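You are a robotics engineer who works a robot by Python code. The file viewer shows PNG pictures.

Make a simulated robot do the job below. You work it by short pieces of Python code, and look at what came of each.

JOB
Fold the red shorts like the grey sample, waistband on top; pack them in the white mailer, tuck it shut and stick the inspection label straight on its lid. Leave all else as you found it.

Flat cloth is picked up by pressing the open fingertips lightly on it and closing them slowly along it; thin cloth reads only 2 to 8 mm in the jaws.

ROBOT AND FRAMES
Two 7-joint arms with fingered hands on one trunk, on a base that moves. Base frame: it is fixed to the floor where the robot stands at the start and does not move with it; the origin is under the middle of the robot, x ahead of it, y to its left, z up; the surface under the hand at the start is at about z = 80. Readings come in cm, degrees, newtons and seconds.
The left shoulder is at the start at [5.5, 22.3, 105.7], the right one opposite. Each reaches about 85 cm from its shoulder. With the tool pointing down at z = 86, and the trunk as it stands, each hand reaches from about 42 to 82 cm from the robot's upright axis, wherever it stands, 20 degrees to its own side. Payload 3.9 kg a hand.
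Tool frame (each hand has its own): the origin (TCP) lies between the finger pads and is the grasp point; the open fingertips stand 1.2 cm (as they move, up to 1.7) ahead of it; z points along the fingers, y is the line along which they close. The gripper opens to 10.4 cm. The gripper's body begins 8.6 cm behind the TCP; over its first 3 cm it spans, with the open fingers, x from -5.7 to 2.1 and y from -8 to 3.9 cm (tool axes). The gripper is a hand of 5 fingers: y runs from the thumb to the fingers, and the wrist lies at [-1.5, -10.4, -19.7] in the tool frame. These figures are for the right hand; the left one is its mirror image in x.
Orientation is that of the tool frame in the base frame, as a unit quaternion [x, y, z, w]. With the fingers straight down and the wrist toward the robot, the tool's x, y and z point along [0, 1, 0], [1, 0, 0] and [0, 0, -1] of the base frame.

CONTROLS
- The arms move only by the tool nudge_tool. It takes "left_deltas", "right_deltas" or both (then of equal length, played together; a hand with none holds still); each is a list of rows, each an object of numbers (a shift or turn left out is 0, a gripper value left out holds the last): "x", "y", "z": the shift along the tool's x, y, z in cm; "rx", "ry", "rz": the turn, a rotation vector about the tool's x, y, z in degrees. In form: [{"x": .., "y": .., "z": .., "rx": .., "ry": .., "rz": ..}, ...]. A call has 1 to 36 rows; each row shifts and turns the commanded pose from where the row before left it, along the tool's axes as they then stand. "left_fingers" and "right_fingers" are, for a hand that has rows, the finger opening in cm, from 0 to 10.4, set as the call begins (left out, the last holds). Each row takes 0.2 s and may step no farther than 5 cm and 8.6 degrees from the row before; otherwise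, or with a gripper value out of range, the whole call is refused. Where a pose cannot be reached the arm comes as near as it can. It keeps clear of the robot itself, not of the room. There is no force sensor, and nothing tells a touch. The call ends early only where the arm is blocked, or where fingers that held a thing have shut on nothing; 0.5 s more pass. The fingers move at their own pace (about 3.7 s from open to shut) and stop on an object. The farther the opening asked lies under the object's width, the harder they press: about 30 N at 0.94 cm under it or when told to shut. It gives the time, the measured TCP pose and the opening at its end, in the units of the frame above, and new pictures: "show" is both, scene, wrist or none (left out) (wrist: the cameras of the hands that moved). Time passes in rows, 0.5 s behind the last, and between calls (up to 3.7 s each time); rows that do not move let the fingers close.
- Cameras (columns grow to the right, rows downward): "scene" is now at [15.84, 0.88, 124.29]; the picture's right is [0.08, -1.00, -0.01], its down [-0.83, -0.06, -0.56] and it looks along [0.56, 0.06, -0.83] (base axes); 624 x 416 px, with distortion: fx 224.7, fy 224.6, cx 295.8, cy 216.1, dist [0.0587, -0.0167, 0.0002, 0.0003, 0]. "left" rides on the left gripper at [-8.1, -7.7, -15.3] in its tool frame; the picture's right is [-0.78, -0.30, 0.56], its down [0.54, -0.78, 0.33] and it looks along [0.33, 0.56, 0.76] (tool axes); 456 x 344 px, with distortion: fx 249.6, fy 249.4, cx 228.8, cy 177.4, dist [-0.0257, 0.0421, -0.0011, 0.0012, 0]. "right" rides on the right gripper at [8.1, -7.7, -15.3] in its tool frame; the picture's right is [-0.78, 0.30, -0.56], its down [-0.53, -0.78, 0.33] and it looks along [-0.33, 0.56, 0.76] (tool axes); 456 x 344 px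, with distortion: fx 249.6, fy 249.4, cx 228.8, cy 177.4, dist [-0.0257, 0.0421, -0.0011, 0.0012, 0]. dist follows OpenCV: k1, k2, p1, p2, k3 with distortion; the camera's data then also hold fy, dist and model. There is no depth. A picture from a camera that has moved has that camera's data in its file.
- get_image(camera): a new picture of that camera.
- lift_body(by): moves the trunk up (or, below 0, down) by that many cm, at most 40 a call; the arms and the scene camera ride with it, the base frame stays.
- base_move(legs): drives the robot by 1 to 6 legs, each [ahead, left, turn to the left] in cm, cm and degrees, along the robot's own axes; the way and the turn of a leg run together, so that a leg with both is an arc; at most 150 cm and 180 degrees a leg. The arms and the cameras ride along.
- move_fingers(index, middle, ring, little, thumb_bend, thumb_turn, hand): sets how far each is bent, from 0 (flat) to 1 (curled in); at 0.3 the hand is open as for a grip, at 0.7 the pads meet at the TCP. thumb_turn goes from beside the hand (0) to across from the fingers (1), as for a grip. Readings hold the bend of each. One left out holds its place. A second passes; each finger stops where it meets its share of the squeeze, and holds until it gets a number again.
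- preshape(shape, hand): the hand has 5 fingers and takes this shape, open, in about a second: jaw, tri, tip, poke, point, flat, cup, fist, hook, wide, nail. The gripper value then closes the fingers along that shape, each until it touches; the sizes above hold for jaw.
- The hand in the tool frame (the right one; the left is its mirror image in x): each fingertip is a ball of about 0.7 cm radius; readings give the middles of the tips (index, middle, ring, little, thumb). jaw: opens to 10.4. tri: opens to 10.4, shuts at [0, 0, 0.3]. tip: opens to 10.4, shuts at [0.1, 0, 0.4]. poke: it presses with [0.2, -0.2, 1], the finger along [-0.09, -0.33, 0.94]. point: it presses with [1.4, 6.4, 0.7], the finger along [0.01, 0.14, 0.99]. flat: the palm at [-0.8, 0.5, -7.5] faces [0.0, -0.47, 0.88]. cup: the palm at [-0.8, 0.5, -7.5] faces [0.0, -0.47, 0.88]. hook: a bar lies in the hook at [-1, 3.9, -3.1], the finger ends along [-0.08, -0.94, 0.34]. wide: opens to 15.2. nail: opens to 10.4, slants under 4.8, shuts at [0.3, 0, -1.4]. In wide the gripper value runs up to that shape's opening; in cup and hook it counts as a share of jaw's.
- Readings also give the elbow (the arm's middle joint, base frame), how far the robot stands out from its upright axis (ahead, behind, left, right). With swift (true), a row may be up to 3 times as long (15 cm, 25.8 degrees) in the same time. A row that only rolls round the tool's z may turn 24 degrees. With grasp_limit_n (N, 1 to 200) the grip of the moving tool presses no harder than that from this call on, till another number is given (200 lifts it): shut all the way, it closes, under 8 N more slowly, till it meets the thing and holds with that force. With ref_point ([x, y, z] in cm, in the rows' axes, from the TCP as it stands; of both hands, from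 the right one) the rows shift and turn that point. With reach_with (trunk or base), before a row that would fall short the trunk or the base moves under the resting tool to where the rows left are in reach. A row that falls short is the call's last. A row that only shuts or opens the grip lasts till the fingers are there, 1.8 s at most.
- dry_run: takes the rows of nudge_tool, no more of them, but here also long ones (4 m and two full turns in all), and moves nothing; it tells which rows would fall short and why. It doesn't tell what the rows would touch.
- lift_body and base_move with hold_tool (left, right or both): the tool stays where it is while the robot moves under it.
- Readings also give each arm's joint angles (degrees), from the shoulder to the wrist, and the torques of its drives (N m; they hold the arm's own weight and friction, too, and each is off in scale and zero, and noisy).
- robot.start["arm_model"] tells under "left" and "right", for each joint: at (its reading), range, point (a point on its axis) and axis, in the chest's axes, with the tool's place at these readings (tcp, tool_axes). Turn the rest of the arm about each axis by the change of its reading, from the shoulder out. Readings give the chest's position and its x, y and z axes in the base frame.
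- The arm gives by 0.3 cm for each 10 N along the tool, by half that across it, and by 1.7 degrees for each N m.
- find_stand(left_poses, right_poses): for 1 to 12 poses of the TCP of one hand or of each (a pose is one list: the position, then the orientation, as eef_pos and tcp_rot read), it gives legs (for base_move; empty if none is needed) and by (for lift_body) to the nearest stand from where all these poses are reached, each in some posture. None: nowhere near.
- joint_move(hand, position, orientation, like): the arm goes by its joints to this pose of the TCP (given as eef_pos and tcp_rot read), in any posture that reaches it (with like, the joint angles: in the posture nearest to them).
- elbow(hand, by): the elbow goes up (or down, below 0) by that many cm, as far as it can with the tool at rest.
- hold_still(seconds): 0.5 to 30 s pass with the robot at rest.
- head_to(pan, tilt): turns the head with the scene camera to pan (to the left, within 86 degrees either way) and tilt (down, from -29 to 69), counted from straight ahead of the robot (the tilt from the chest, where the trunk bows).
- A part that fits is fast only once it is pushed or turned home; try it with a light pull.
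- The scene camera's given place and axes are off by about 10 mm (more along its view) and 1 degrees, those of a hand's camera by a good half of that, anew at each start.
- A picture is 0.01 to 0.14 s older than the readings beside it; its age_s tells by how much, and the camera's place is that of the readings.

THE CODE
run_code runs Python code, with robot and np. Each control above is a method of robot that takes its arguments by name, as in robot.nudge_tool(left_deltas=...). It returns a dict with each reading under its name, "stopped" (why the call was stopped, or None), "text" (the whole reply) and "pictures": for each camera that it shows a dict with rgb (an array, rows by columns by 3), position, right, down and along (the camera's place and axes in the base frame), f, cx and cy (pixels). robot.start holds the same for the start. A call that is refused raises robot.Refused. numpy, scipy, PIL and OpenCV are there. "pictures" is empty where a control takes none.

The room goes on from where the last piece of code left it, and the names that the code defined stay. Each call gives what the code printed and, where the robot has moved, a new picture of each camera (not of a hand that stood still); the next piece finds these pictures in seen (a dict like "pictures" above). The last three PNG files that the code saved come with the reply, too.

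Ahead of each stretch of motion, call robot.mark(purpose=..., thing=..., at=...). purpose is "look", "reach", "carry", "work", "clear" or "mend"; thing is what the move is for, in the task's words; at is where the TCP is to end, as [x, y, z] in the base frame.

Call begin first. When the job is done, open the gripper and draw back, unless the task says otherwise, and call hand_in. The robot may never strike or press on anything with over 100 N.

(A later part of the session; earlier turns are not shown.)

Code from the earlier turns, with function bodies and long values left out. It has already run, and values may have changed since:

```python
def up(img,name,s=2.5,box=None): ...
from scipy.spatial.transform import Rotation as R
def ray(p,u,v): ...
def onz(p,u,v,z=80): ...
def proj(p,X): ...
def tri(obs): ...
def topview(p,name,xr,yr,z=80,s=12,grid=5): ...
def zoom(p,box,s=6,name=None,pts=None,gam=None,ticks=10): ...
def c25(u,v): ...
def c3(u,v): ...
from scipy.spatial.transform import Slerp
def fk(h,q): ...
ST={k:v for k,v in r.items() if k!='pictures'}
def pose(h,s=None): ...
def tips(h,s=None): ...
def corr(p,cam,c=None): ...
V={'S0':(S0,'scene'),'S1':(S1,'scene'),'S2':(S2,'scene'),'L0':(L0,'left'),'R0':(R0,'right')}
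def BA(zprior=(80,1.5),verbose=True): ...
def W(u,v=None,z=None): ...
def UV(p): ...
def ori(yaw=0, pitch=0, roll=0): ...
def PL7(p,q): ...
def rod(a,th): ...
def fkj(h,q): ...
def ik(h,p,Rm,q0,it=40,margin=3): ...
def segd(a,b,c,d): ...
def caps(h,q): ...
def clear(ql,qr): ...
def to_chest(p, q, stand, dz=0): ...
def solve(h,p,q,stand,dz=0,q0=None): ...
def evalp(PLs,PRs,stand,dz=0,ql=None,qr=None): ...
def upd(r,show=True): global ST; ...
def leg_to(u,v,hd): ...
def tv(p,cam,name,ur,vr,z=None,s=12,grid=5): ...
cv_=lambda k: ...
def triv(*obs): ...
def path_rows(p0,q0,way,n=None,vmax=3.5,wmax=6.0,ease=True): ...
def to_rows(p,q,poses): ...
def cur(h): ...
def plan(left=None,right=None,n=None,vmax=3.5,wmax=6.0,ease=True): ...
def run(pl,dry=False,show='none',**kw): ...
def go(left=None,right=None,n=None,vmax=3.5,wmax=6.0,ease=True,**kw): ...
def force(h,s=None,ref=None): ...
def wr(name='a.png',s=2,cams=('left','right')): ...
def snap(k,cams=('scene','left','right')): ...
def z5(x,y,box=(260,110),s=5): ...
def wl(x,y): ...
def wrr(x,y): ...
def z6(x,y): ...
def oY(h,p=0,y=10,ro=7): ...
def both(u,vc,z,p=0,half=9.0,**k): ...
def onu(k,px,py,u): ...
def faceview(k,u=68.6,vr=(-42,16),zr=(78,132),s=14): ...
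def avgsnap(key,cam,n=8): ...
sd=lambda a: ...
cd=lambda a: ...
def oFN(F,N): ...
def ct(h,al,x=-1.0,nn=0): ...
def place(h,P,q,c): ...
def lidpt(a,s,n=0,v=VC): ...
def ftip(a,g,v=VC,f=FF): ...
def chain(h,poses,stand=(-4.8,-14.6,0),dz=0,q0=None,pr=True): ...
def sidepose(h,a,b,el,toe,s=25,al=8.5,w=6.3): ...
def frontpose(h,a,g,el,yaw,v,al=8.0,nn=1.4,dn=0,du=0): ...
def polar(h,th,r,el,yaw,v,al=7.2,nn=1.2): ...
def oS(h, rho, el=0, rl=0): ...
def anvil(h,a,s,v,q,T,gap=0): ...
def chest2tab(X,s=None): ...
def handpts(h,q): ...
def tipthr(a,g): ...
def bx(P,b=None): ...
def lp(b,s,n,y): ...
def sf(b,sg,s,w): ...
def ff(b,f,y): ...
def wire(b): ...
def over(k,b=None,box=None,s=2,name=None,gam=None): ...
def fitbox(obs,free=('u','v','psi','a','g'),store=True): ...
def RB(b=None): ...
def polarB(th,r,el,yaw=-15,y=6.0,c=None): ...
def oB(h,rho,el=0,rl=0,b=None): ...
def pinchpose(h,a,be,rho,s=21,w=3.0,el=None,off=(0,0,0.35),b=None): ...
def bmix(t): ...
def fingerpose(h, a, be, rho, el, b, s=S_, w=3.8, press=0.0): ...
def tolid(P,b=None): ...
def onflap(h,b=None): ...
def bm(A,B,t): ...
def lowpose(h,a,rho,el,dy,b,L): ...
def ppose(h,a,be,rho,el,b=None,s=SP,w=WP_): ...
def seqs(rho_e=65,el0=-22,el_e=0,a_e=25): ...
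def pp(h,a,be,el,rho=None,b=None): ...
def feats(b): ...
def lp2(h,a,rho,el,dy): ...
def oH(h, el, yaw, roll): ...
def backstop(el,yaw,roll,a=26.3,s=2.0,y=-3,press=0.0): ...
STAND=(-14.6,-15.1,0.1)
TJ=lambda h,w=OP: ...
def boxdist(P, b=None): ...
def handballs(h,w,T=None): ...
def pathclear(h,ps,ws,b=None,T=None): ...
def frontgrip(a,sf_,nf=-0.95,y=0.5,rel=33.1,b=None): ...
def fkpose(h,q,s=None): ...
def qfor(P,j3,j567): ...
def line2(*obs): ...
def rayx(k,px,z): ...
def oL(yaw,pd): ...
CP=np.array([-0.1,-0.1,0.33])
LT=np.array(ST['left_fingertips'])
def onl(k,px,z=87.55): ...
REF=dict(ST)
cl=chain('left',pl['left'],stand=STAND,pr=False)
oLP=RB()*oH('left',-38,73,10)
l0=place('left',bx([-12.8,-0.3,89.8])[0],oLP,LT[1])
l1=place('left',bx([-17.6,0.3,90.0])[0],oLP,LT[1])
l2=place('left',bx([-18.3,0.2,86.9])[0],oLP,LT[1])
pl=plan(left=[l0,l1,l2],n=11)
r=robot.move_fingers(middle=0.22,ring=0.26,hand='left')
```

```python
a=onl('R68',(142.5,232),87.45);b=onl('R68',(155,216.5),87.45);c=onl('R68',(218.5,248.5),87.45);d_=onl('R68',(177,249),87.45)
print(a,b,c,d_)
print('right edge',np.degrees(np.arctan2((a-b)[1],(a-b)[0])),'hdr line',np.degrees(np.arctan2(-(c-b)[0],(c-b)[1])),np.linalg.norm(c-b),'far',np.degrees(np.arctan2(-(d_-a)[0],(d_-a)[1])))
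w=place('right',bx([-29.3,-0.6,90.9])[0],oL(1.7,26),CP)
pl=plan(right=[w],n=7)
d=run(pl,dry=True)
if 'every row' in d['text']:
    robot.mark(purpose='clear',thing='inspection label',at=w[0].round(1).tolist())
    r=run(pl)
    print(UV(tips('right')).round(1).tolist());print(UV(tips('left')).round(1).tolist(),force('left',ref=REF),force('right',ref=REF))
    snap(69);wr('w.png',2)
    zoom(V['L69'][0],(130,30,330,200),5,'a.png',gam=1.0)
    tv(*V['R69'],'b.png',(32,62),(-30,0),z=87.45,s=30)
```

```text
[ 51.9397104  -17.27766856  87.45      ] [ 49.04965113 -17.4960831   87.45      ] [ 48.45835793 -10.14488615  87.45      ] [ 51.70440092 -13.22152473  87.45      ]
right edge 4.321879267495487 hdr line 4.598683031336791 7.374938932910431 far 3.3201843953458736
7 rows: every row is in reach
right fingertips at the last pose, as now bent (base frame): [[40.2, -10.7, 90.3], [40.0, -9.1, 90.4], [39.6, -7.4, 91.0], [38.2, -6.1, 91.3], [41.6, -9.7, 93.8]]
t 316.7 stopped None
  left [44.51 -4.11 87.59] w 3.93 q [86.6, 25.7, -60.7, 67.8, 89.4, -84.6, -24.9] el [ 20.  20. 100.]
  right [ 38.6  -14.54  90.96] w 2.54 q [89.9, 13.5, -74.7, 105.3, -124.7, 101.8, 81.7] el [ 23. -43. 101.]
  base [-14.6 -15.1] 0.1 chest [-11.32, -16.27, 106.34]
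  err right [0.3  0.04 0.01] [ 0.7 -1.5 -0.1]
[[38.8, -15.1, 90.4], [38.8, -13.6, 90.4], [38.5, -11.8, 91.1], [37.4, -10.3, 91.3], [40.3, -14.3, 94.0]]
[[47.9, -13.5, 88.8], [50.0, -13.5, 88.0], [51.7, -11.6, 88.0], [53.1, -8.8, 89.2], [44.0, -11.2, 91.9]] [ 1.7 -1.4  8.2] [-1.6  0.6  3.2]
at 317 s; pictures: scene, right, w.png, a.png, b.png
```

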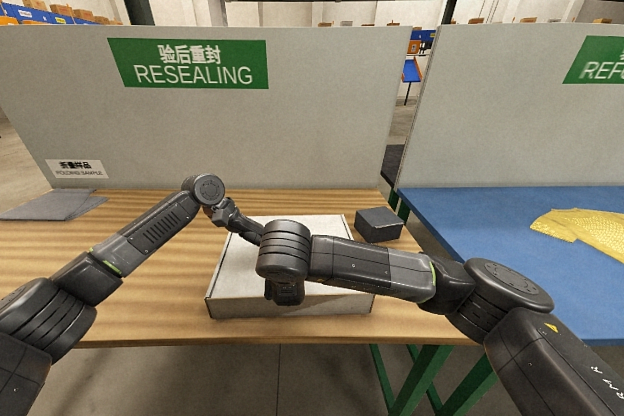

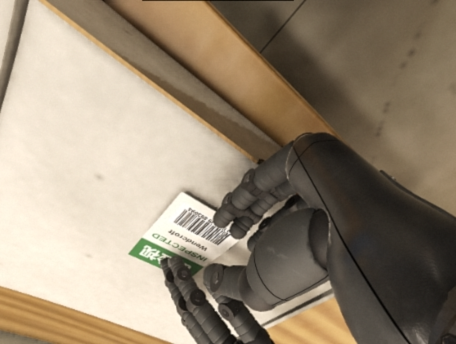

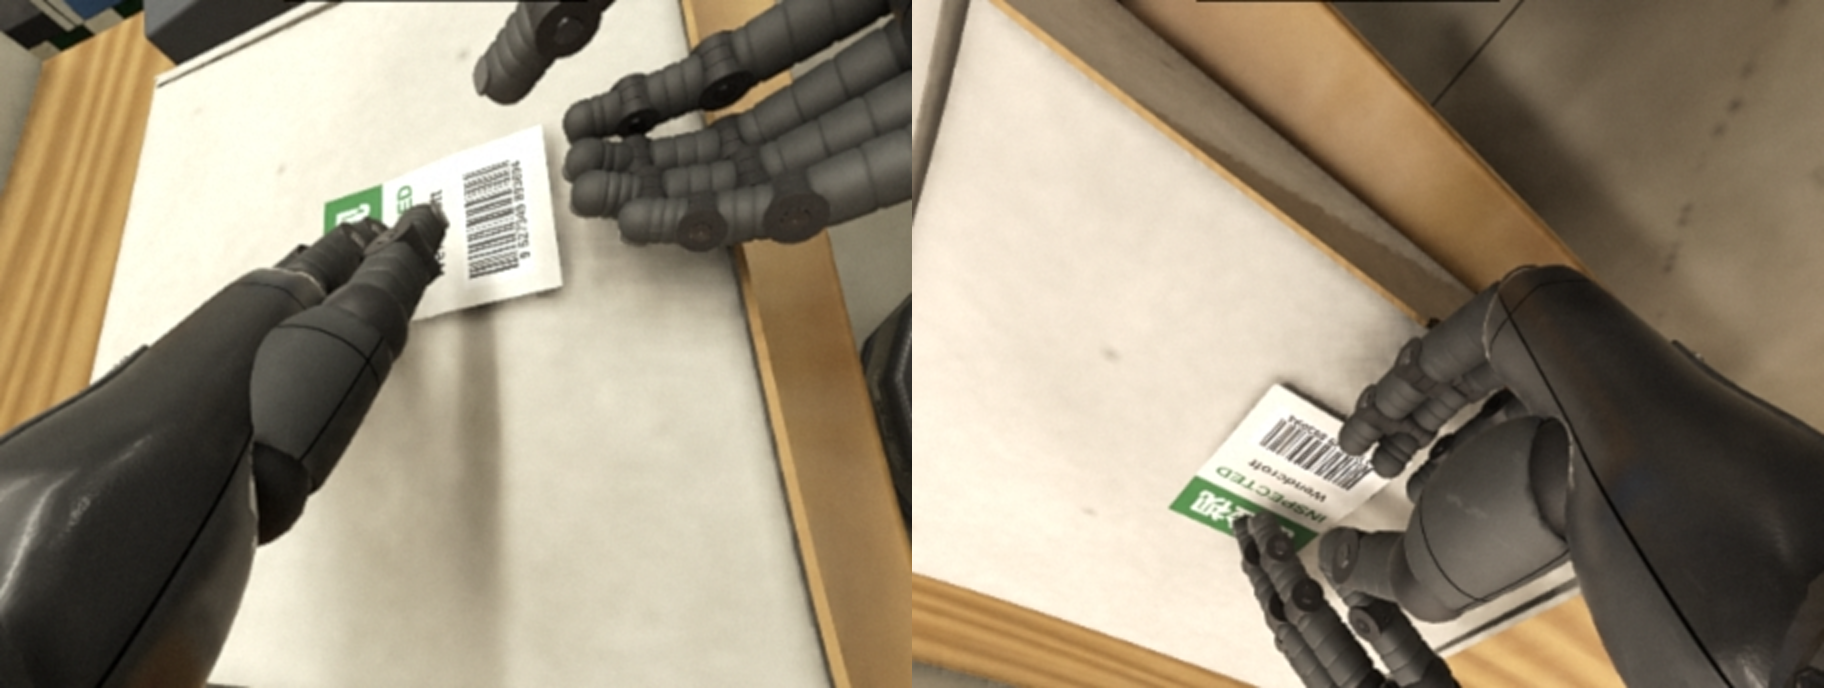

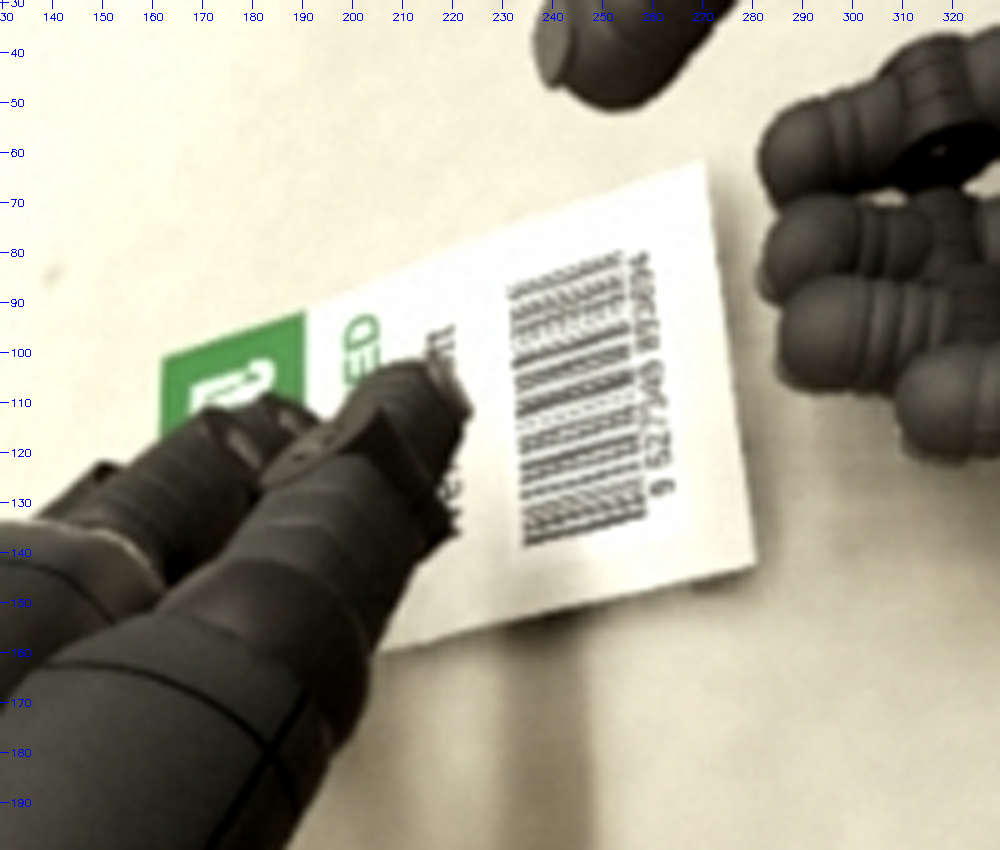

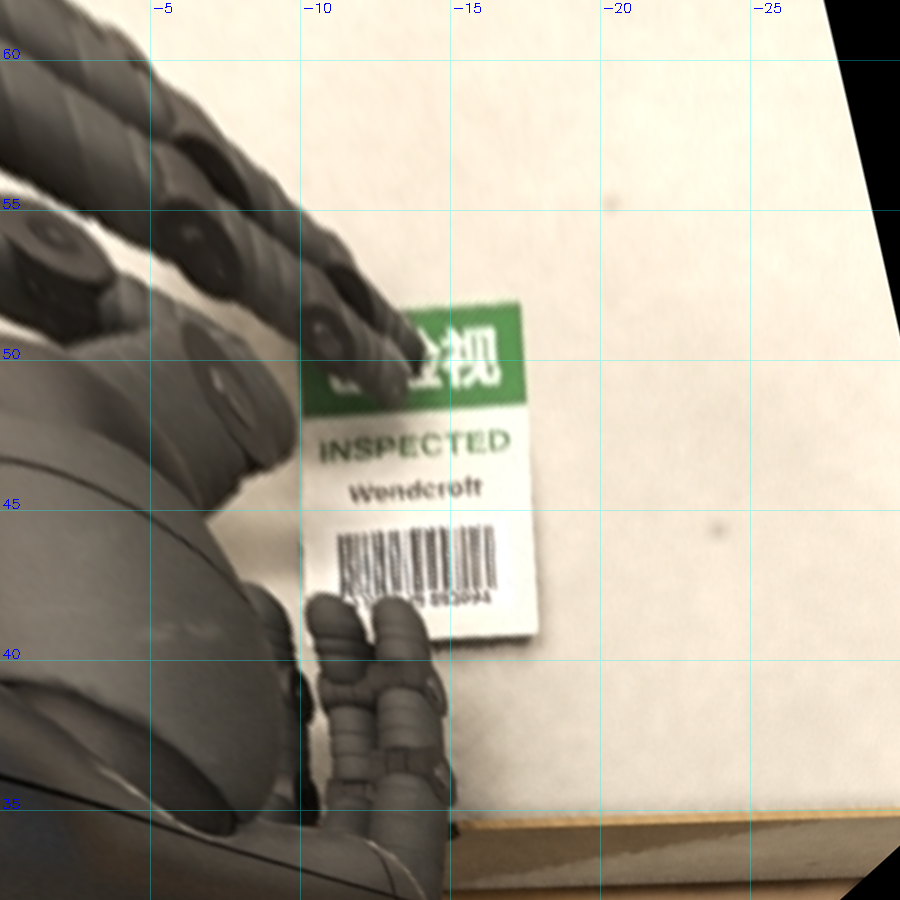

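```python
print('nearR',triv(('R69',(179.5,191.5)),('L69',(270.5,61.5))),'farR',triv(('R69',(128.5,253.5)),('L69',(162,101))),'hdrR',triv(('R69',(141,237)),('L69',(190.5,91.5))))
print(onl('L69',(280.5,142.5),87.75))
RTF=np.array([[1.1,9.4,-2.2],[-1.0,9.9,-1.3],[-3.2,9.1,-1.7],[-5.4,7.1,-3.1],[4.65,5.3,-4.6]])
oRS=RB()*oH('right',-32,8,0)
r3=place('right',bx([-16.6,-0.2,92.3])[0],oRS,RTF[1])
print(UV(r3[0]).round(1),UV(r3[0]+oRS.apply(RTF)).round(1).tolist())
o0=cur('right')[1];om=RB()*oH('right',-32,4,90)
print(np.degrees((om*o0.inv()).magnitude()),np.degrees((oRS*om.inv()).magnitude()))
r1=(W([37.0,-16.0,95.5]),Slerp([0,1],R.concatenate([o0,om]))(0.25))
r2=(W([37.5,-17.5,99.5]),om)
l0=place('left',bx([-17.6,0.4,89.9])[0],oLP,LT[1])
oL2=RB()*oH('left',-36,66,6)
l1=place('left',bx([-8.0,1.5,90.2])[0],oL2,LT[1])
l2=place('left',bx([-7.2,1.5,87.1])[0],oL2,LT[1])
pl=plan(left=[l0,l1,l2],right=[r1,r2,r3],wmax=7.5)
d=run(pl,dry=True)
cl=chain('left',pl['left'],stand=STAND);cr=chain('right',pl['right'],stand=STAND,pr=10)
print([round(float(clear(a[0],b[0])[0]),1) for a,b in zip(cl,cr)])
print([round(float(clear(a[0],b[0])[1]),1) for a,b in zip(cl,cr)])
box=np.array([[x,y,z] for x in(-5.8,2.4) for y in(-6.8,4.1) for z in(-12.9,0.5)])
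print([round(float((p+q.apply(box))[:,2].min()),1) for p,q in pl['right']])
```

```text
nearR (array([ 40.7, -18. ,  87.6]), [0.14, 0.14]) farR (array([ 52. , -17.3,  87.4]), [0.04, 0.04]) hdrR (array([ 48.7, -17.5,  87.3]), [0.01, 0.01])
[ 40.12998267 -10.24839835  87.75      ]
[ 41.3 -14.4  91.7] [[50.5, -11.7, 93.2], [51.3, -13.7, 92.3], [50.9, -16.0, 92.8], [49.4, -18.4, 94.3], [46.0, -8.8, 95.9]]
106.00382257528373 92.16866165349543
35 rows: every row is in reach
left fingertips at the last pose, as now bent (base frame): [[59.6, -5.3, 88.0], [61.7, -4.8, 87.2], [63.0, -2.7, 87.5], [63.9, 0.3, 88.7], [55.3, -3.8, 91.0]]
right fingertips at the last pose, as now bent (base frame): [[43.3, -9.0, 91.3], [43.7, -10.6, 91.3], [43.8, -12.4, 91.7], [44.4, -13.8, 92.9], [39.7, -10.9, 91.6]]
    0 [44. -4. 87.] [ 86.  27. -61.  69.  89. -86. -25.] 0.01 29
    7 [45. -4. 90.] [ 89.  26. -61.  67.  90. -88. -25.] 0.01 27
    14 [47. -3. 90.] [ 91.  23. -61.  58.  89. -87. -29.] 0.02 28
    20 [52. -3. 90.] [ 95.  16. -61.  40.  88. -86. -38.] 0.0 29
    27 [54. -3. 89.] [ 97.  10. -61.  26.  88. -83. -45.] 0.02 24
    34 [54. -3. 87.] [ 96.   9. -61.  23.  87. -81. -48.] 0.0 21
    0 [ 38. -15.  91.] [  90.   12.  -75.  104. -123.  103.   82.] 0.02 12
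    4 [ 38. -15.  93.] [  93.   15.  -76.  111. -124.  103.   75.] 0.0 12
    8 [ 37. -16.  96.] [  98.   23.  -80.  122. -129.   97.   56.] 0.0 18
    11 [ 37. -17.  98.] [ 100.   31.  -84.  127. -135.   87.   37.] 0.0 17
    15 [ 37. -17.  99.] [ 103.   43.  -88.  129. -139.   66.    8.] 0.0 15
    19 [ 38. -17.  99.] [ 110.   47.  -95.  123. -127.   49.  -27.] 0.0 21
    23 [ 39. -17.  98.] [ 120.   39. -101.  112. -107.   52.  -63.] 0.0 32
    26 [ 40. -16.  96.] [ 123.   30. -104.  104. -100.   57.  -85.] 0.0 40
    30 [ 41. -15.  93.] [ 123.   19. -108.   95.  -99.   62. -103.] 0.02 39
    34 [ 41. -14.  92.] [ 123.   15. -110.   92.  -99.   63. -109.] 0.0 37
[5.8, 6.0, 6.3, 6.8, 7.4, 8.0, 8.7, 9.3, 9.8, 10.4, 11.0, 11.6, 12.2, 12.8, 13.3, 13.8, 14.1, 14.4, 14.7, 14.8, 14.9, 15.0, 14.9, 14.8, 14.7, 14.4, 14.0, 13.0, 11.9, 11.0, 10.1, 9.1, 8.5, 8.1, 8.0]
[19.1, 18.9, 18.5, 17.8, 17.0, 16.1, 15.1, 14.2, 13.6, 13.2, 13.1, 13.1, 13.4, 14.0, 14.7, 15.7, 16.8, 18.0, 19.0, 19.7, 20.4, 21.0, 21.4, 21.7, 21.9, 22.0, 22.0, 21.9, 21.8, 21.6, 21.4, 21.3, 21.2, 21.1, 21.1]
[87.1, 87.3, 87.7, 88.2, 88.8, 89.5, 90.0, 90.4, 90.6, 90.9, 91.1, 91.4, 91.6, 91.8, 92.0, 92.2, 92.4, 92.5, 92.6, 92.7, 92.8, 92.9, 92.9, 92.9, 92.8, 92.6, 92.5, 92.2, 91.9, 91.7, 91.4, 91.2, 91.0, 90.9, 90.9]
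at 317 s; pictures: scene
```

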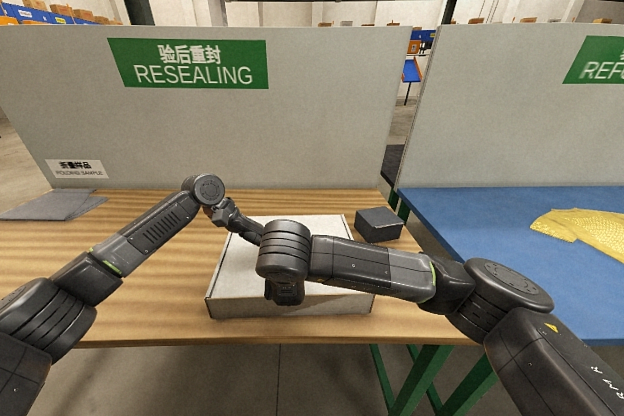

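```python
LAB=dict(u=51.85,v=-13.5,psi=3.4)   # middle of the label's far edge
def lab(x,y,z): return np.array([LAB['u']+x*cd(LAB['psi'])-y*sd(LAB['psi']),LAB['v']+x*sd(LAB['psi'])+y*cd(LAB['psi']),z])
oRS=R.from_euler('z',3.4,degrees=True)*oH('right',-19,0,0)
TFREE=np.array([-1.1,6.3,0.3])
r3=place('right',lab(-0.7,1.3,92.2),oRS,TFREE)
print(UV(r3[0]).round(1),UV(oRS.apply(np.eye(3))).round(2))
om=RB()*oH('right',-26,2,90)
r1=(W([37.0,-16.0,95.5]),Slerp([0,1],R.concatenate([o0,om]))(0.25))
r2=(W([39.5,-17.0,99.5]),om)
l1=place('left',bx([-7.8,1.8,90.2])[0],oL2,LT[1])
l2=place('left',bx([-6.8,1.8,87.0])[0],oL2,LT[1])
pl=plan(left=[l0,l1,l2],right=[r1,r2,r3],n=33)
d=run(pl,dry=True)
cl=chain('left',pl['left'],stand=STAND,pr=False);cr=chain('right',pl['right'],stand=STAND,pr=5)
print(min(clear(a[0],b[0])[0] for a,b in zip(cl,cr)))
print([round(float((p+q.apply(box))[:,2].min()),1) for p,q in pl['right']])
# the later strokes
for x in(-0.7,-12):
    c=chain('right',[place('right',lab(x,0,88.1),oRS,np.array([-1.05,8.9,-0.75]))],stand=STAND,q0=cr[-1][0],pr=False);print(c[0][0].round(),c[0][1:],clear(cl[-1][0],c[0][0]))
```

```text
[ 44.8 -11.5  91.5] [[-0.06  1.    0.  ]
 [ 0.99  0.06  0.16]
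 [ 0.16  0.01 -0.99]]
33 rows: left hand would fall short: row 28 (row 28: the arm is stretched; short by 0.6 cm and 0.0 degrees; the last pose is in reach with the trunk moved by -5.0 cm; with reach_with the robot looks for a place from which the rows are in reach)
left fingertips at the last pose, as now bent (base frame): [[60.0, -5.0, 87.9], [62.0, -4.5, 87.1], [63.4, -2.4, 87.3], [64.2, 0.6, 88.6], [55.6, -3.5, 90.9]]
right fingertips at the last pose, as now bent (base frame): [[46.5, -5.8, 91.4], [46.7, -7.5, 91.4], [46.5, -9.2, 91.7], [46.7, -10.7, 92.9], [42.8, -7.3, 90.7]]
    0 [ 38. -15.  91.] [  90.   12.  -75.  104. -123.  103.   82.] 0.02 12
    8 [ 37. -16.  97.] [  99.   23.  -83.  122. -132.   98.   55.] 0.0 17
    16 [ 39. -17.  99.] [ 106.   44.  -96.  126. -150.   54.    1.] 0.0 14
    24 [ 42. -15.  96.] [ 129.   25. -115.  106. -116.   50.  -61.] 0.0 32
    32 [ 45. -12.  91.] [ 129.    6. -121.   91. -110.   56.  -87.] 0.0 26
3.6046974503980014
[87.1, 87.4, 87.7, 88.3, 88.9, 89.6, 90.1, 90.3, 90.6, 90.9, 91.1, 91.4, 91.6, 91.9, 92.1, 92.3, 92.5, 92.7, 92.8, 93.0, 93.0, 93.1, 93.1, 93.1, 92.5, 91.9, 91.4, 90.9, 90.6, 90.3, 90.1, 90.0, 89.9]
[ 126.    7. -126.   98. -120.   56.  -75.] (np.float64(0.007419607646786412), np.float64(21.485442239004797)) (np.float64(6.449247810385863), np.float64(18.830046649830884))
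[ 131.    7. -123.  121. -123.   67.  -57.] (np.float64(0.011772257407122478), np.float64(23.076521447156864)) (np.float64(6.840143695754522), np.float64(12.679806575858727))
at 317 s; pictures: scene
```

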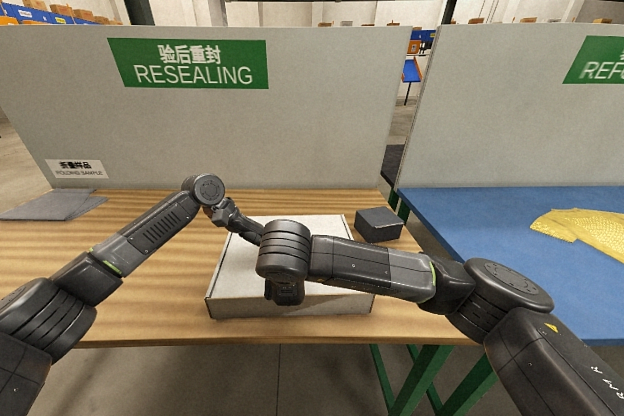

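```python
oRS=R.from_euler('z',3.4,degrees=True)*oH('right',-20,14,0)
r3=place('right',lab(-0.7,1.3,92.2),oRS,TFREE)
om=RB()*oH('right',-26,8,90)
r1=(W([37.0,-16.0,95.5]),Slerp([0,1],R.concatenate([o0,om]))(0.25))
r2=(W([39.5,-17.5,99.5]),om)
for (x,y,yw) in[(-8.5,5,62),(-9,6,66),(-8,5,56)]:
    oL2=RB()*oH('left',-36,yw,6)
    l1=place('left',bx([x-1,y-0.5,90.2])[0],oL2,LT[1]);l2=place('left',bx([x,y,87.0])[0],oL2,LT[1])
    pl=plan(left=[l0,l1,l2],right=[r1,r2,r3],n=33)
    d=run(pl,dry=True)
    cl=chain('left',pl['left'],stand=STAND,pr=False);cr=chain('right',pl['right'],stand=STAND,pr=False)
    print(UV(l2[0]+oL2.apply(LT)).round(1).tolist(),cl[-1][0].round(),cr[-1][0].round(),min(clear(a[0],b[0])[0] for a,b in zip(cl,cr)))
    for xx in(-0.7,-6,-12):
        c=chain('right',[place('right',lab(xx,1.3,88.1),oRS,np.array([-1.05,8.9,-0.75]))],stand=STAND,q0=cr[-1][0],pr=False);print('   ',c[0][0].round(),np.round(c[0][1:],1),np.round(clear(cl[-1][0],c[0][0]),1))
print(UV(r3[0]+oRS.apply(RTF)).round(1).tolist())
```

```text
33 rows: every row is in reach
left fingertips at the last pose, as now bent (base frame): [[57.9, -2.2, 87.9], [59.9, -1.6, 87.1], [61.1, 0.6, 87.3], [61.8, 3.6, 88.6], [53.5, -1.0, 90.9]]
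right fingertips at the last pose, as now bent (base frame): [[46.5, -7.2, 91.5], [47.1, -8.8, 91.5], [47.3, -10.6, 91.8], [47.9, -11.9, 93.0], [43.2, -9.6, 90.9]]
[[56.8, -8.2, 87.7], [59.2, -8.2, 87.0], [60.7, -6.2, 87.5], [61.3, -3.0, 88.6], [52.7, -6.9, 90.9]] [ 91.  20. -61.  44.  87. -81. -36.] [ 132.   11. -126.   94. -107.   42. -100.] 5.825443991554094
    [ 128.   11. -129.  100. -121.   42.  -86.] [ 0.  17.8] [11.9 19.7]
    [ 131.   12. -129.  112. -126.   47.  -76.] [ 0.  18.2] [14.2 17.6]
    [ 133.   13. -127.  124. -130.   55.  -67.] [ 0.  20.1] [15.8 13.8]
33 rows: every row is in reach
left fingertips at the last pose, as now bent (base frame): [[57.2, -1.1, 87.9], [59.3, -0.7, 87.1], [60.6, 1.5, 87.3], [61.5, 4.4, 88.6], [52.9, 0.4, 90.8]]
right fingertips at the last pose, as now bent (base frame): [[46.5, -7.2, 91.5], [47.1, -8.8, 91.5], [47.3, -10.6, 91.8], [47.9, -11.9, 93.0], [43.2, -9.6, 90.9]]
[[56.3, -7.1, 87.7], [58.7, -7.2, 87.0], [60.3, -5.3, 87.5], [61.1, -2.2, 88.6], [52.3, -5.4, 90.9]] [ 92.  20. -61.  39.  88. -83. -43.] [ 132.   11. -126.   94. -107.   42. -100.] 5.826146138977569
    [ 128.   11. -129.  100. -121.   42.  -86.] [ 0.  17.8] [13.1 19.7]
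    [ 131.   12. -129.  112. -126.   47.  -76.] [ 0.  18.2] [16.  17.6]
    [ 133.   13. -127.  124. -130.   55.  -67.] [ 0.  20.1] [15.6 13.8]
33 rows: every row is in reach
left fingertips at the last pose, as now bent (base frame): [[58.5, -2.4, 87.9], [60.4, -1.5, 87.1], [61.4, 0.8, 87.3], [61.7, 3.9, 88.6], [53.9, -1.6, 90.9]]
right fingertips at the last pose, as now bent (base frame): [[46.5, -7.2, 91.5], [47.1, -8.8, 91.5], [47.3, -10.6, 91.8], [47.9, -11.9, 93.0], [43.2, -9.6, 90.9]]
[[57.4, -8.4, 87.7], [59.7, -8.2, 87.0], [61.0, -6.0, 87.5], [61.2, -2.8, 88.6], [53.1, -7.5, 90.9]] [ 90.  22. -62.  50.  84. -79. -26.] [ 132.   11. -126.   94. -107.   42. -100.] 5.827267931345929
    [ 128.   11. -129.  100. -121.   42.  -86.] [ 0.  17.8] [10.9 19.7]
    [ 131.   12. -129.  112. -126.   47.  -76.] [ 0.  18.2] [12.7 17.6]
    [ 133.   13. -127.  124. -130.   55.  -67.] [ 0.  20.1] [16.1 13.8]
[[53.0, -9.3, 95.1], [54.2, -11.2, 94.3], [54.1, -13.5, 94.6], [52.7, -16.3, 95.7], [47.8, -7.3, 96.9]]
at 317 s; pictures: scene
```

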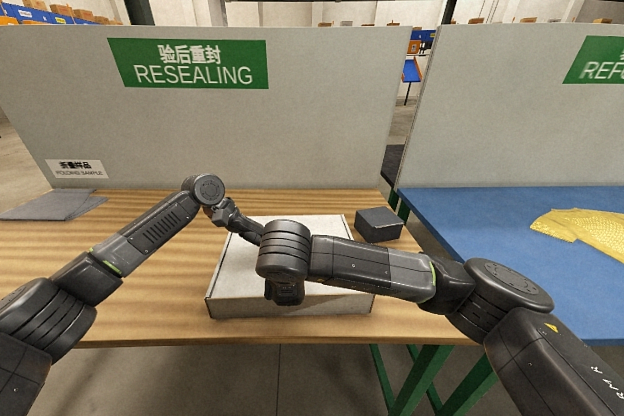

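```python
oL2=RB()*oH('left',-36,66,6)
l1=place('left',bx([-10,5.5,90.2])[0],oL2,LT[1]);l2=place('left',bx([-9,6,87.0])[0],oL2,LT[1])
pl=plan(left=[l0,l1,l2],right=[r1,r2,r3],n=33)
robot.mark(purpose='reach',thing='inspection label, to rub it down while the other hand holds the mailer',at=r3[0].round(1).tolist())
upd(robot.preshape(shape='flat',hand='left'))
r=run(pl,grasp_limit_n=20)
if not r['stopped']:
    upd(robot.move_fingers(index=0.28,middle=0.28,ring=0.29,little=0.2,thumb_bend=0.7,thumb_turn=0.0,hand='right'))
print(ST['right_bend'],ST['right_fingertips']);print(UV(tips('right')).round(1).tolist())
print(UV(tips('left')).round(1).tolist(),force('left',ref=REF))
snap(70);wr('w.png',2)
tv(*V['L70'],'b.png',(32,62),(-30,0),z=87.45,s=30)
```

```text
t 317.6 stopped None
  left [44.41 -4.   87.52] w 0.0 q [86.6, 25.6, -60.7, 67.7, 89.4, -84.8, -25.1] el [ 20.  20. 100.]
  right [ 38.6  -14.51  90.95] w 2.54 q [89.9, 13.5, -74.7, 105.2, -124.8, 101.8, 81.6] el [ 23. -43. 101.]
  base [-14.6 -15.1] 0.1 chest [-11.36, -16.24, 106.34]
t 324.7 stopped None
  left [52.81  1.59 87.1 ] w 0.0 q [92.3, 18.8, -60.9, 38.4, 89.2, -81.9, -43.8] el [ 22.  16. 103.]
  right [ 45.03 -13.02  91.78] w 2.48 q [130.8, 12.8, -124.9, 94.3, -110.0, 42.3, -99.9] el [ 19. -43. 122.]
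  base [-14.6 -15.1] 0.1 chest [-11.31, -16.26, 106.27]
  err left [ 0.31 -0.15  0.36] [-1.4 -1.4 -0.2]
  err right [0.28 0.05 0.17] [ 0.3 -1.2  0. ]
t 326.0 stopped None
  left [52.82  1.46 87.17] w 0.0 q [92.3, 18.8, -60.8, 38.4, 89.3, -81.9, -44.0] el [ 22.  16. 103.]
  right [ 45.03 -13.05  91.79] w 4.03 q [130.8, 12.9, -124.9, 94.3, -110.0, 42.3, -99.8] el [ 19. -43. 122.]
  base [-14.6 -15.1] 0.1 chest [-11.3, -16.29, 106.27]
[0.4, 0.45, 0.46, 0.47, 0.72, 0.85] [[0.58, 4.14, 0.69], [-1.21, 3.73, 0.89], [-2.64, 3.63, 0.65], [-4.59, 3.82, -1.06], [2.59, -1.01, 0.21]]
[[48.9, -11.2, 91.8], [49.0, -13.1, 91.5], [49.3, -14.5, 91.7], [49.8, -16.3, 93.5], [43.3, -10.9, 91.4]]
[[56.8, -7.7, 88.7], [59.0, -7.5, 88.0], [60.6, -5.6, 88.2], [61.7, -2.7, 89.4], [52.5, -5.6, 91.5]] [ 0.4 -1.7  6.5]
at 326 s; pictures: scene, right, left, w.png, b.png
```

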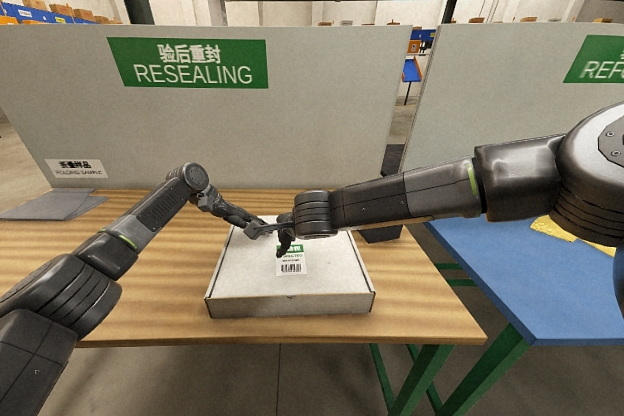

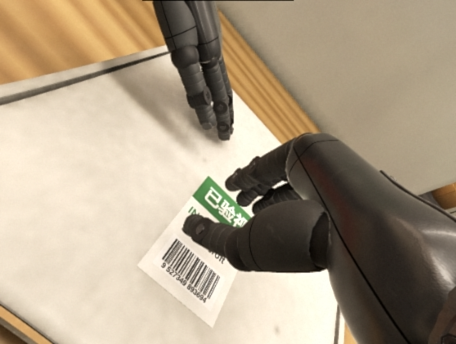

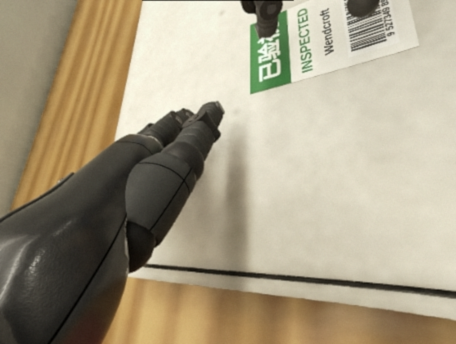

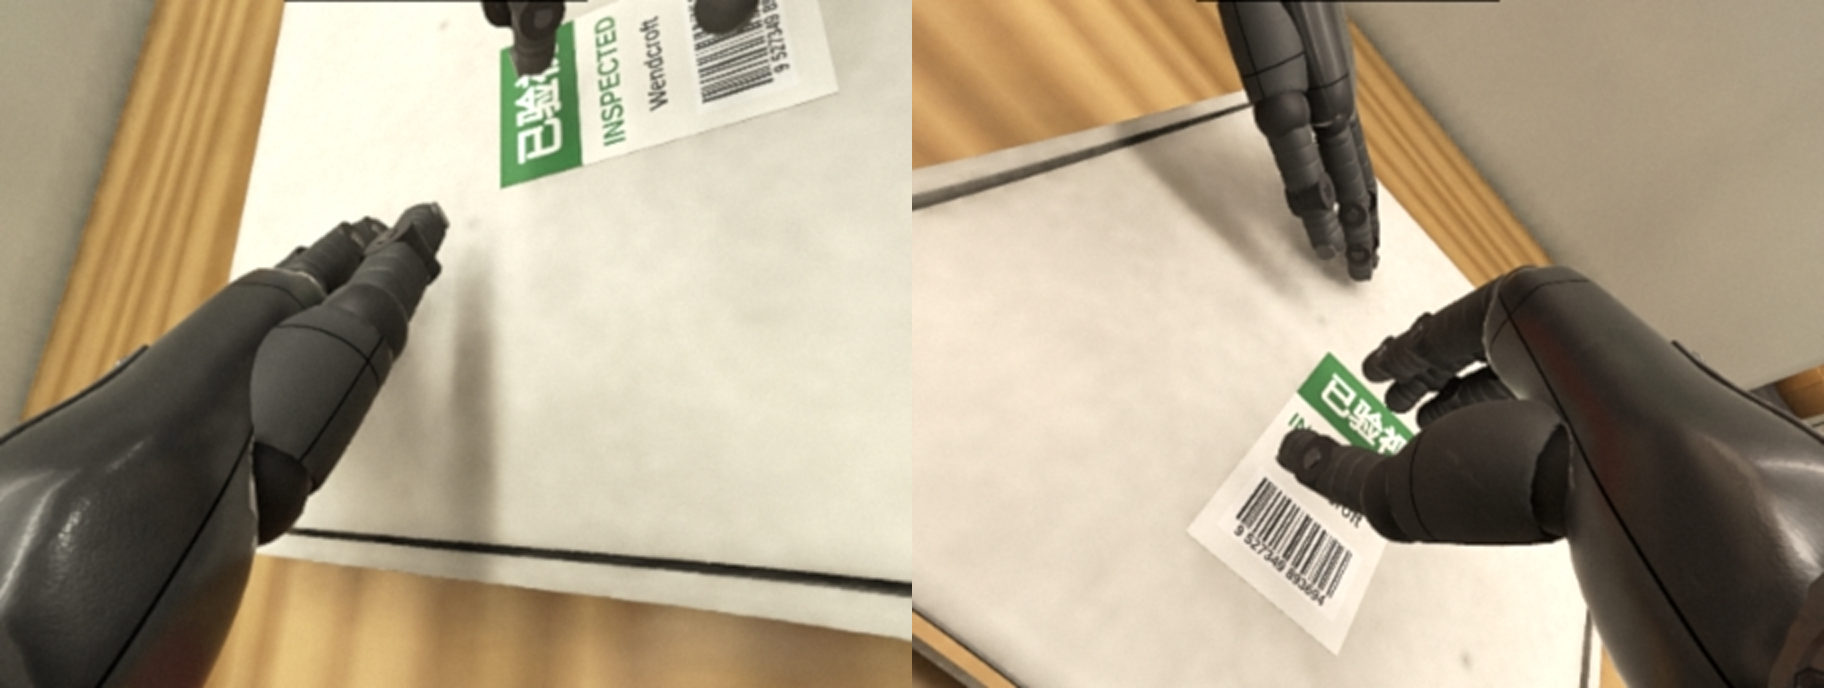

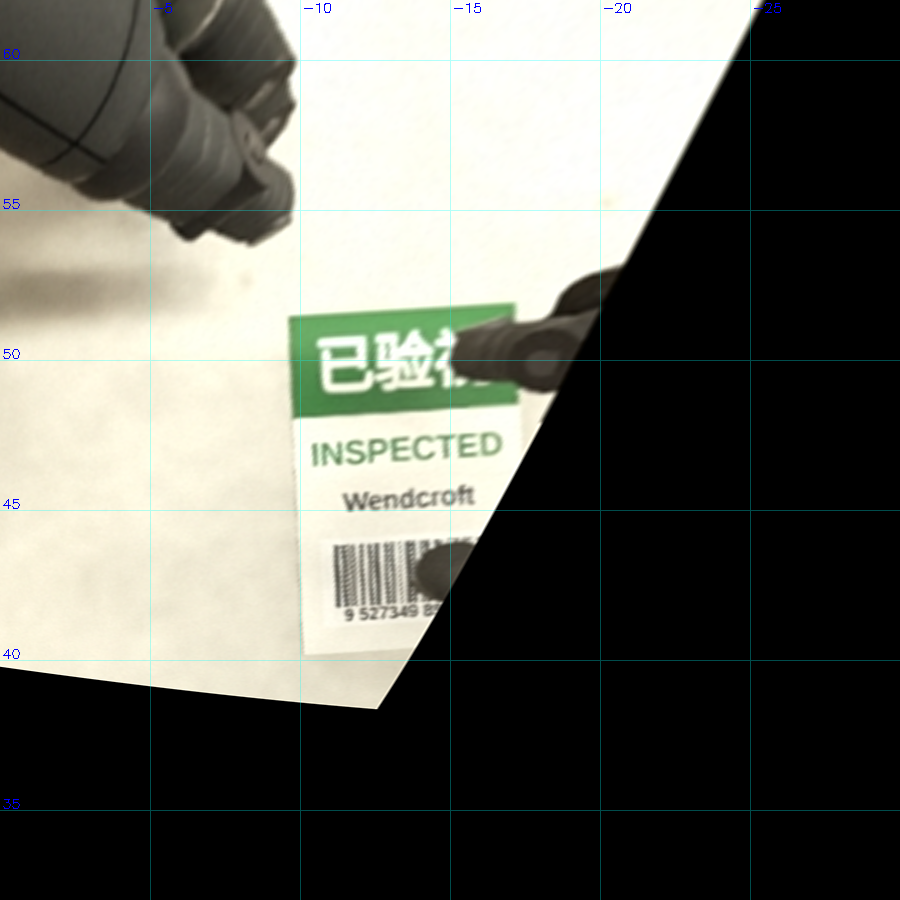

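```python
g=robot.get_image(camera='right');print([k for k in g.keys()])
if 'right_bend' in g:
    upd(g);print(ST['right_bend'],ST['right_fingertips']);print(UV(tips('right')).round(1).tolist())
snap(71);wr('w.png',2)
```

```text
['stopped', 'text', 'taken', 'pictures']
at 326 s; pictures: w.png
```

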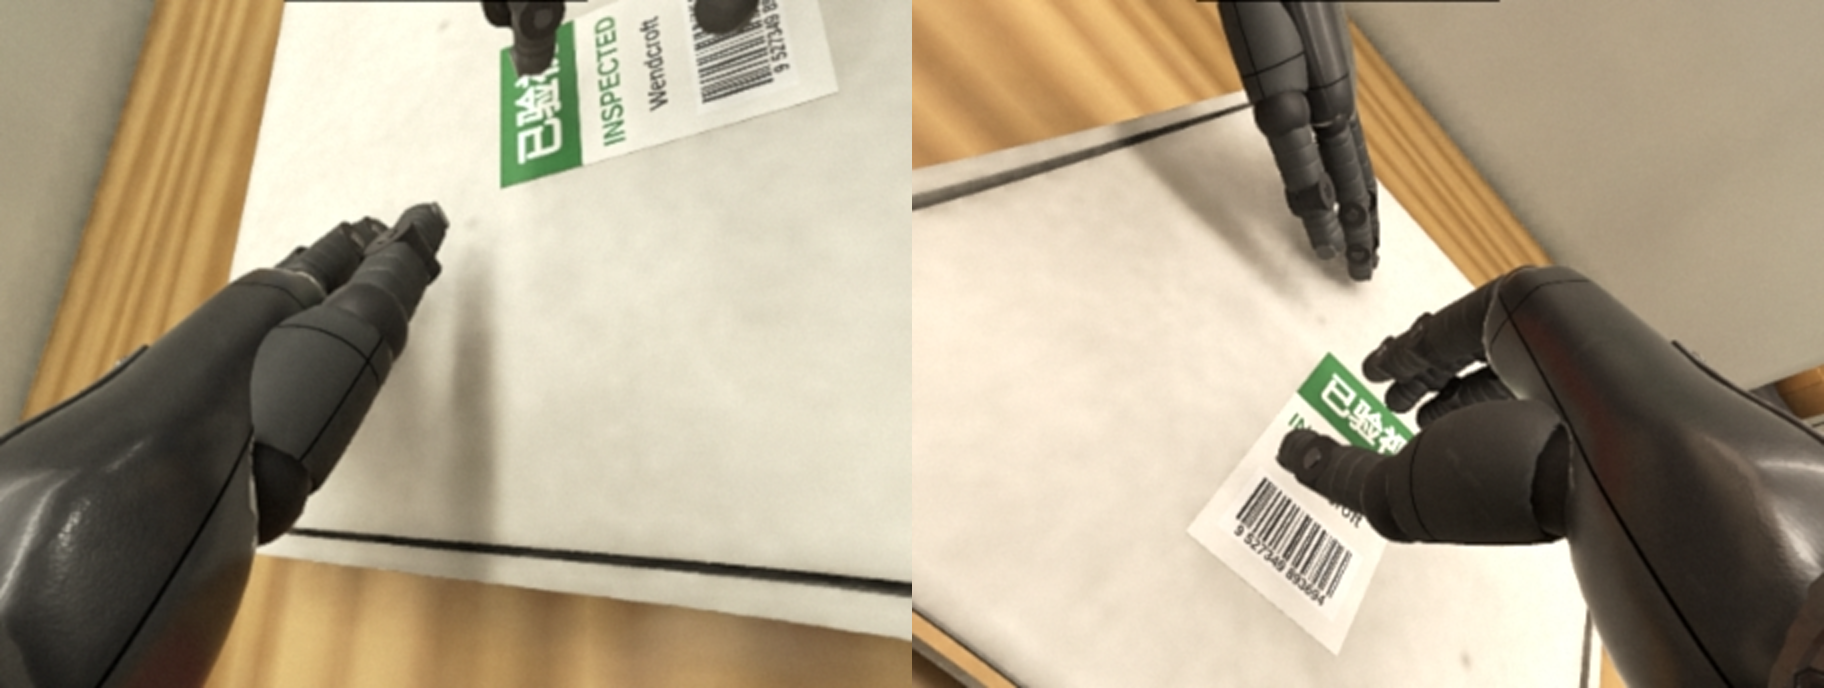

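```python
upd(robot.preshape(shape='flat',hand='right'))
print(ST['right_bend'],ST['right_fingertips']);print(UV(tips('right')).round(1).tolist())
snap(72);wr('w.png',2)
```

```text
t 326.9 stopped None
  left [52.81  1.47 87.21] w 0.0 q [92.3, 18.8, -60.8, 38.5, 89.3, -81.9, -43.9] el [ 22.  16. 103.]
  right [ 45.01 -13.03  91.81] w 0.0 q [130.8, 12.9, -124.9, 94.3, -110.0, 42.3, -99.8] el [ 19. -43. 122.]
  base [-14.6 -15.1] 0.1 chest [-11.31, -16.28, 106.27]
[0.01, 0.04, 0.03, 0.04, 0.34, 0.18] [[1.18, 9.41, -2.26], [-1.08, 10.07, -1.37], [-3.17, 9.44, -1.98], [-5.31, 7.44, -3.38], [4.31, 5.51, -4.64]]
[[53.2, -9.2, 95.6], [54.6, -11.1, 94.8], [54.5, -13.4, 95.3], [53.1, -16.0, 96.4], [48.2, -7.5, 97.3]]
at 327 s; pictures: scene, right, w.png
```

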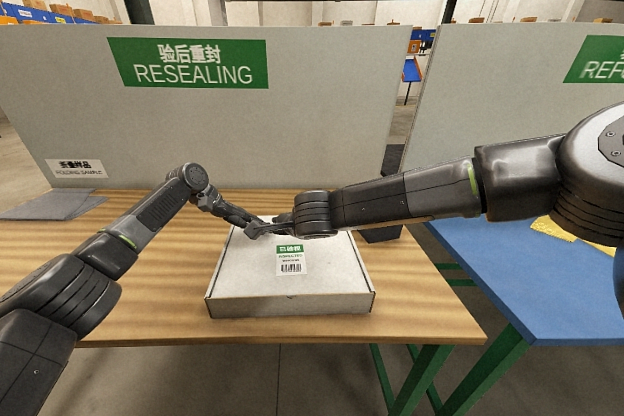

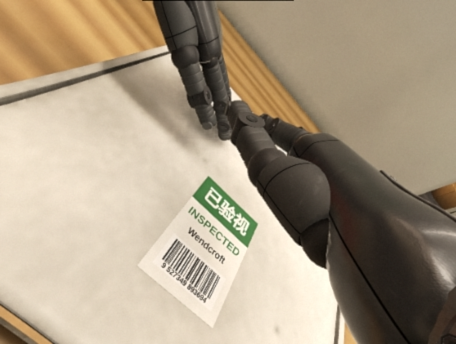

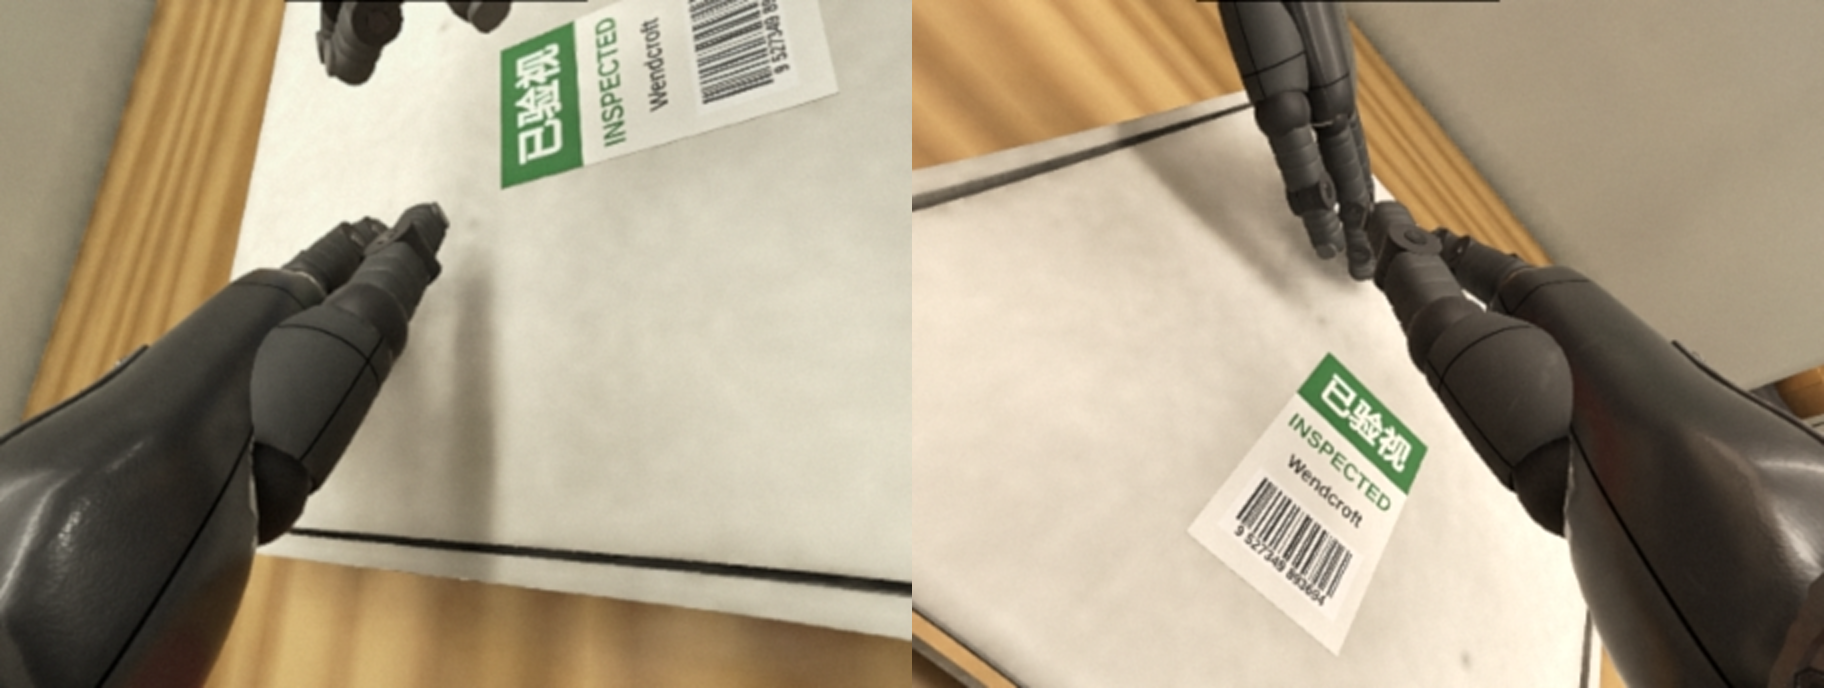

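```python
C72=[onl('R72',p,87.42) for p in[(207.5,175.5),(258.5,222),(213,327.5),(137.5,265)]];print(np.round(C72,2))
def yawq(C): 
    C=np.array(C);d1=(C[0]+C[1]-C[2]-C[3])/2;d2=(C[0]+C[3]-C[1]-C[2])/2
    return np.degrees(np.arctan2(d1[1],d1[0])).round(2),np.degrees(np.arctan2(-d2[0],d2[1])).round(2),np.linalg.norm(d1).round(2),np.linalg.norm(d2).round(2)
print(yawq(C72))
RT1=np.array(ST['right_fingertips'])
oRS=R.from_euler('z',3.4,degrees=True)*oH('right',-24,9,0)
a1=place('right',lab(-0.7,1.1,90.0),oRS,RT1[1]);a2=place('right',lab(-0.7,1.1,87.2),oRS,RT1[1])
print(UV(a2[0]+oRS.apply(RT1)).round(1).tolist())
pl=plan(right=[a1,a2],n=8)
d=run(pl,dry=True)
REFR=dict(ST)
if 'every row' in d['text']:
    robot.mark(purpose='work',thing='rub the inspection label down on the lid',at=a2[0].round(1).tolist())
    r=run(pl)
    print(UV(tips('right')).round(1).tolist(),force('right',ref=REFR),ST['right_bend'])
    upd(robot.move_fingers(index=0.27,middle=0.2,ring=0.27,hand='right'))
    print(UV(tips('right')).round(1).tolist(),force('right',ref=REFR),ST['right_bend'],force('left',ref=REF))
    snap(73);wr('w.png',2)
```

```text
[[ 51.55  -9.66  87.42]
 [ 52.34 -17.27  87.42]
 [ 40.71 -17.96  87.42]
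 [ 40.24 -10.43  87.42]]
(np.float64(3.64), np.float64(4.8), np.float64(11.49), np.float64(7.6))
[[49.9, -10.4, 88.0], [51.1, -12.4, 87.2], [50.9, -14.6, 87.8], [49.3, -17.2, 89.0], [45.3, -8.2, 90.1]]
8 rows: every row is in reach
right fingertips at the last pose, as now bent (base frame): [[51.1, -4.7, 88.3], [52.6, -6.7, 87.6], [52.6, -8.9, 88.2], [51.2, -11.7, 89.3], [46.2, -3.1, 90.4]]
t 329.0 stopped None
  left [52.84  1.42 87.26] w 0.0 q [92.4, 18.8, -60.8, 38.6, 89.3, -81.9, -43.8] el [ 22.  16. 103.]
  right [ 41.49 -13.43  85.17] w 0.0 q [123.8, 12.9, -123.7, 100.3, -119.6, 50.3, -87.0] el [ 21. -43. 118.]
  base [-14.6 -15.1] 0.1 chest [-11.29, -16.29, 106.23]
  err right [0.35 0.1  0.06] [ 0.7 -1.5 -0.1]
[[50.1, -10.4, 88.2], [51.8, -12.3, 88.2], [51.4, -14.7, 88.5], [49.7, -17.3, 89.7], [45.7, -8.4, 90.3]] [ 1.2  0.8 -0.3] [0.01, 0.0, 0.0, 0.0, 0.7, 0.0]
t 330.3 stopped None
  left [52.84  1.41 87.33] w 0.0 q [92.4, 18.8, -60.7, 38.4, 89.4, -81.7, -44.0] el [ 22.  16. 103.]
  right [ 42.04 -13.34  86.15] w 4.22 q [124.4, 12.8, -123.5, 100.3, -120.9, 50.7, -86.3] el [ 21. -43. 118.]
  base [-14.6 -15.1] 0.1 chest [-11.37, -16.28, 106.25]
[[49.4, -11.2, 87.9], [51.1, -12.5, 87.8], [49.9, -14.5, 87.8], [50.1, -17.2, 90.9], [46.1, -8.4, 91.5]] [ 5.1  2.1 17.2] [0.16, 0.1, 0.18, 0.0, 0.73, 0.06] [ 1.  -3.1  8.3]
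at 330 s; pictures: scene, right, w.png
```

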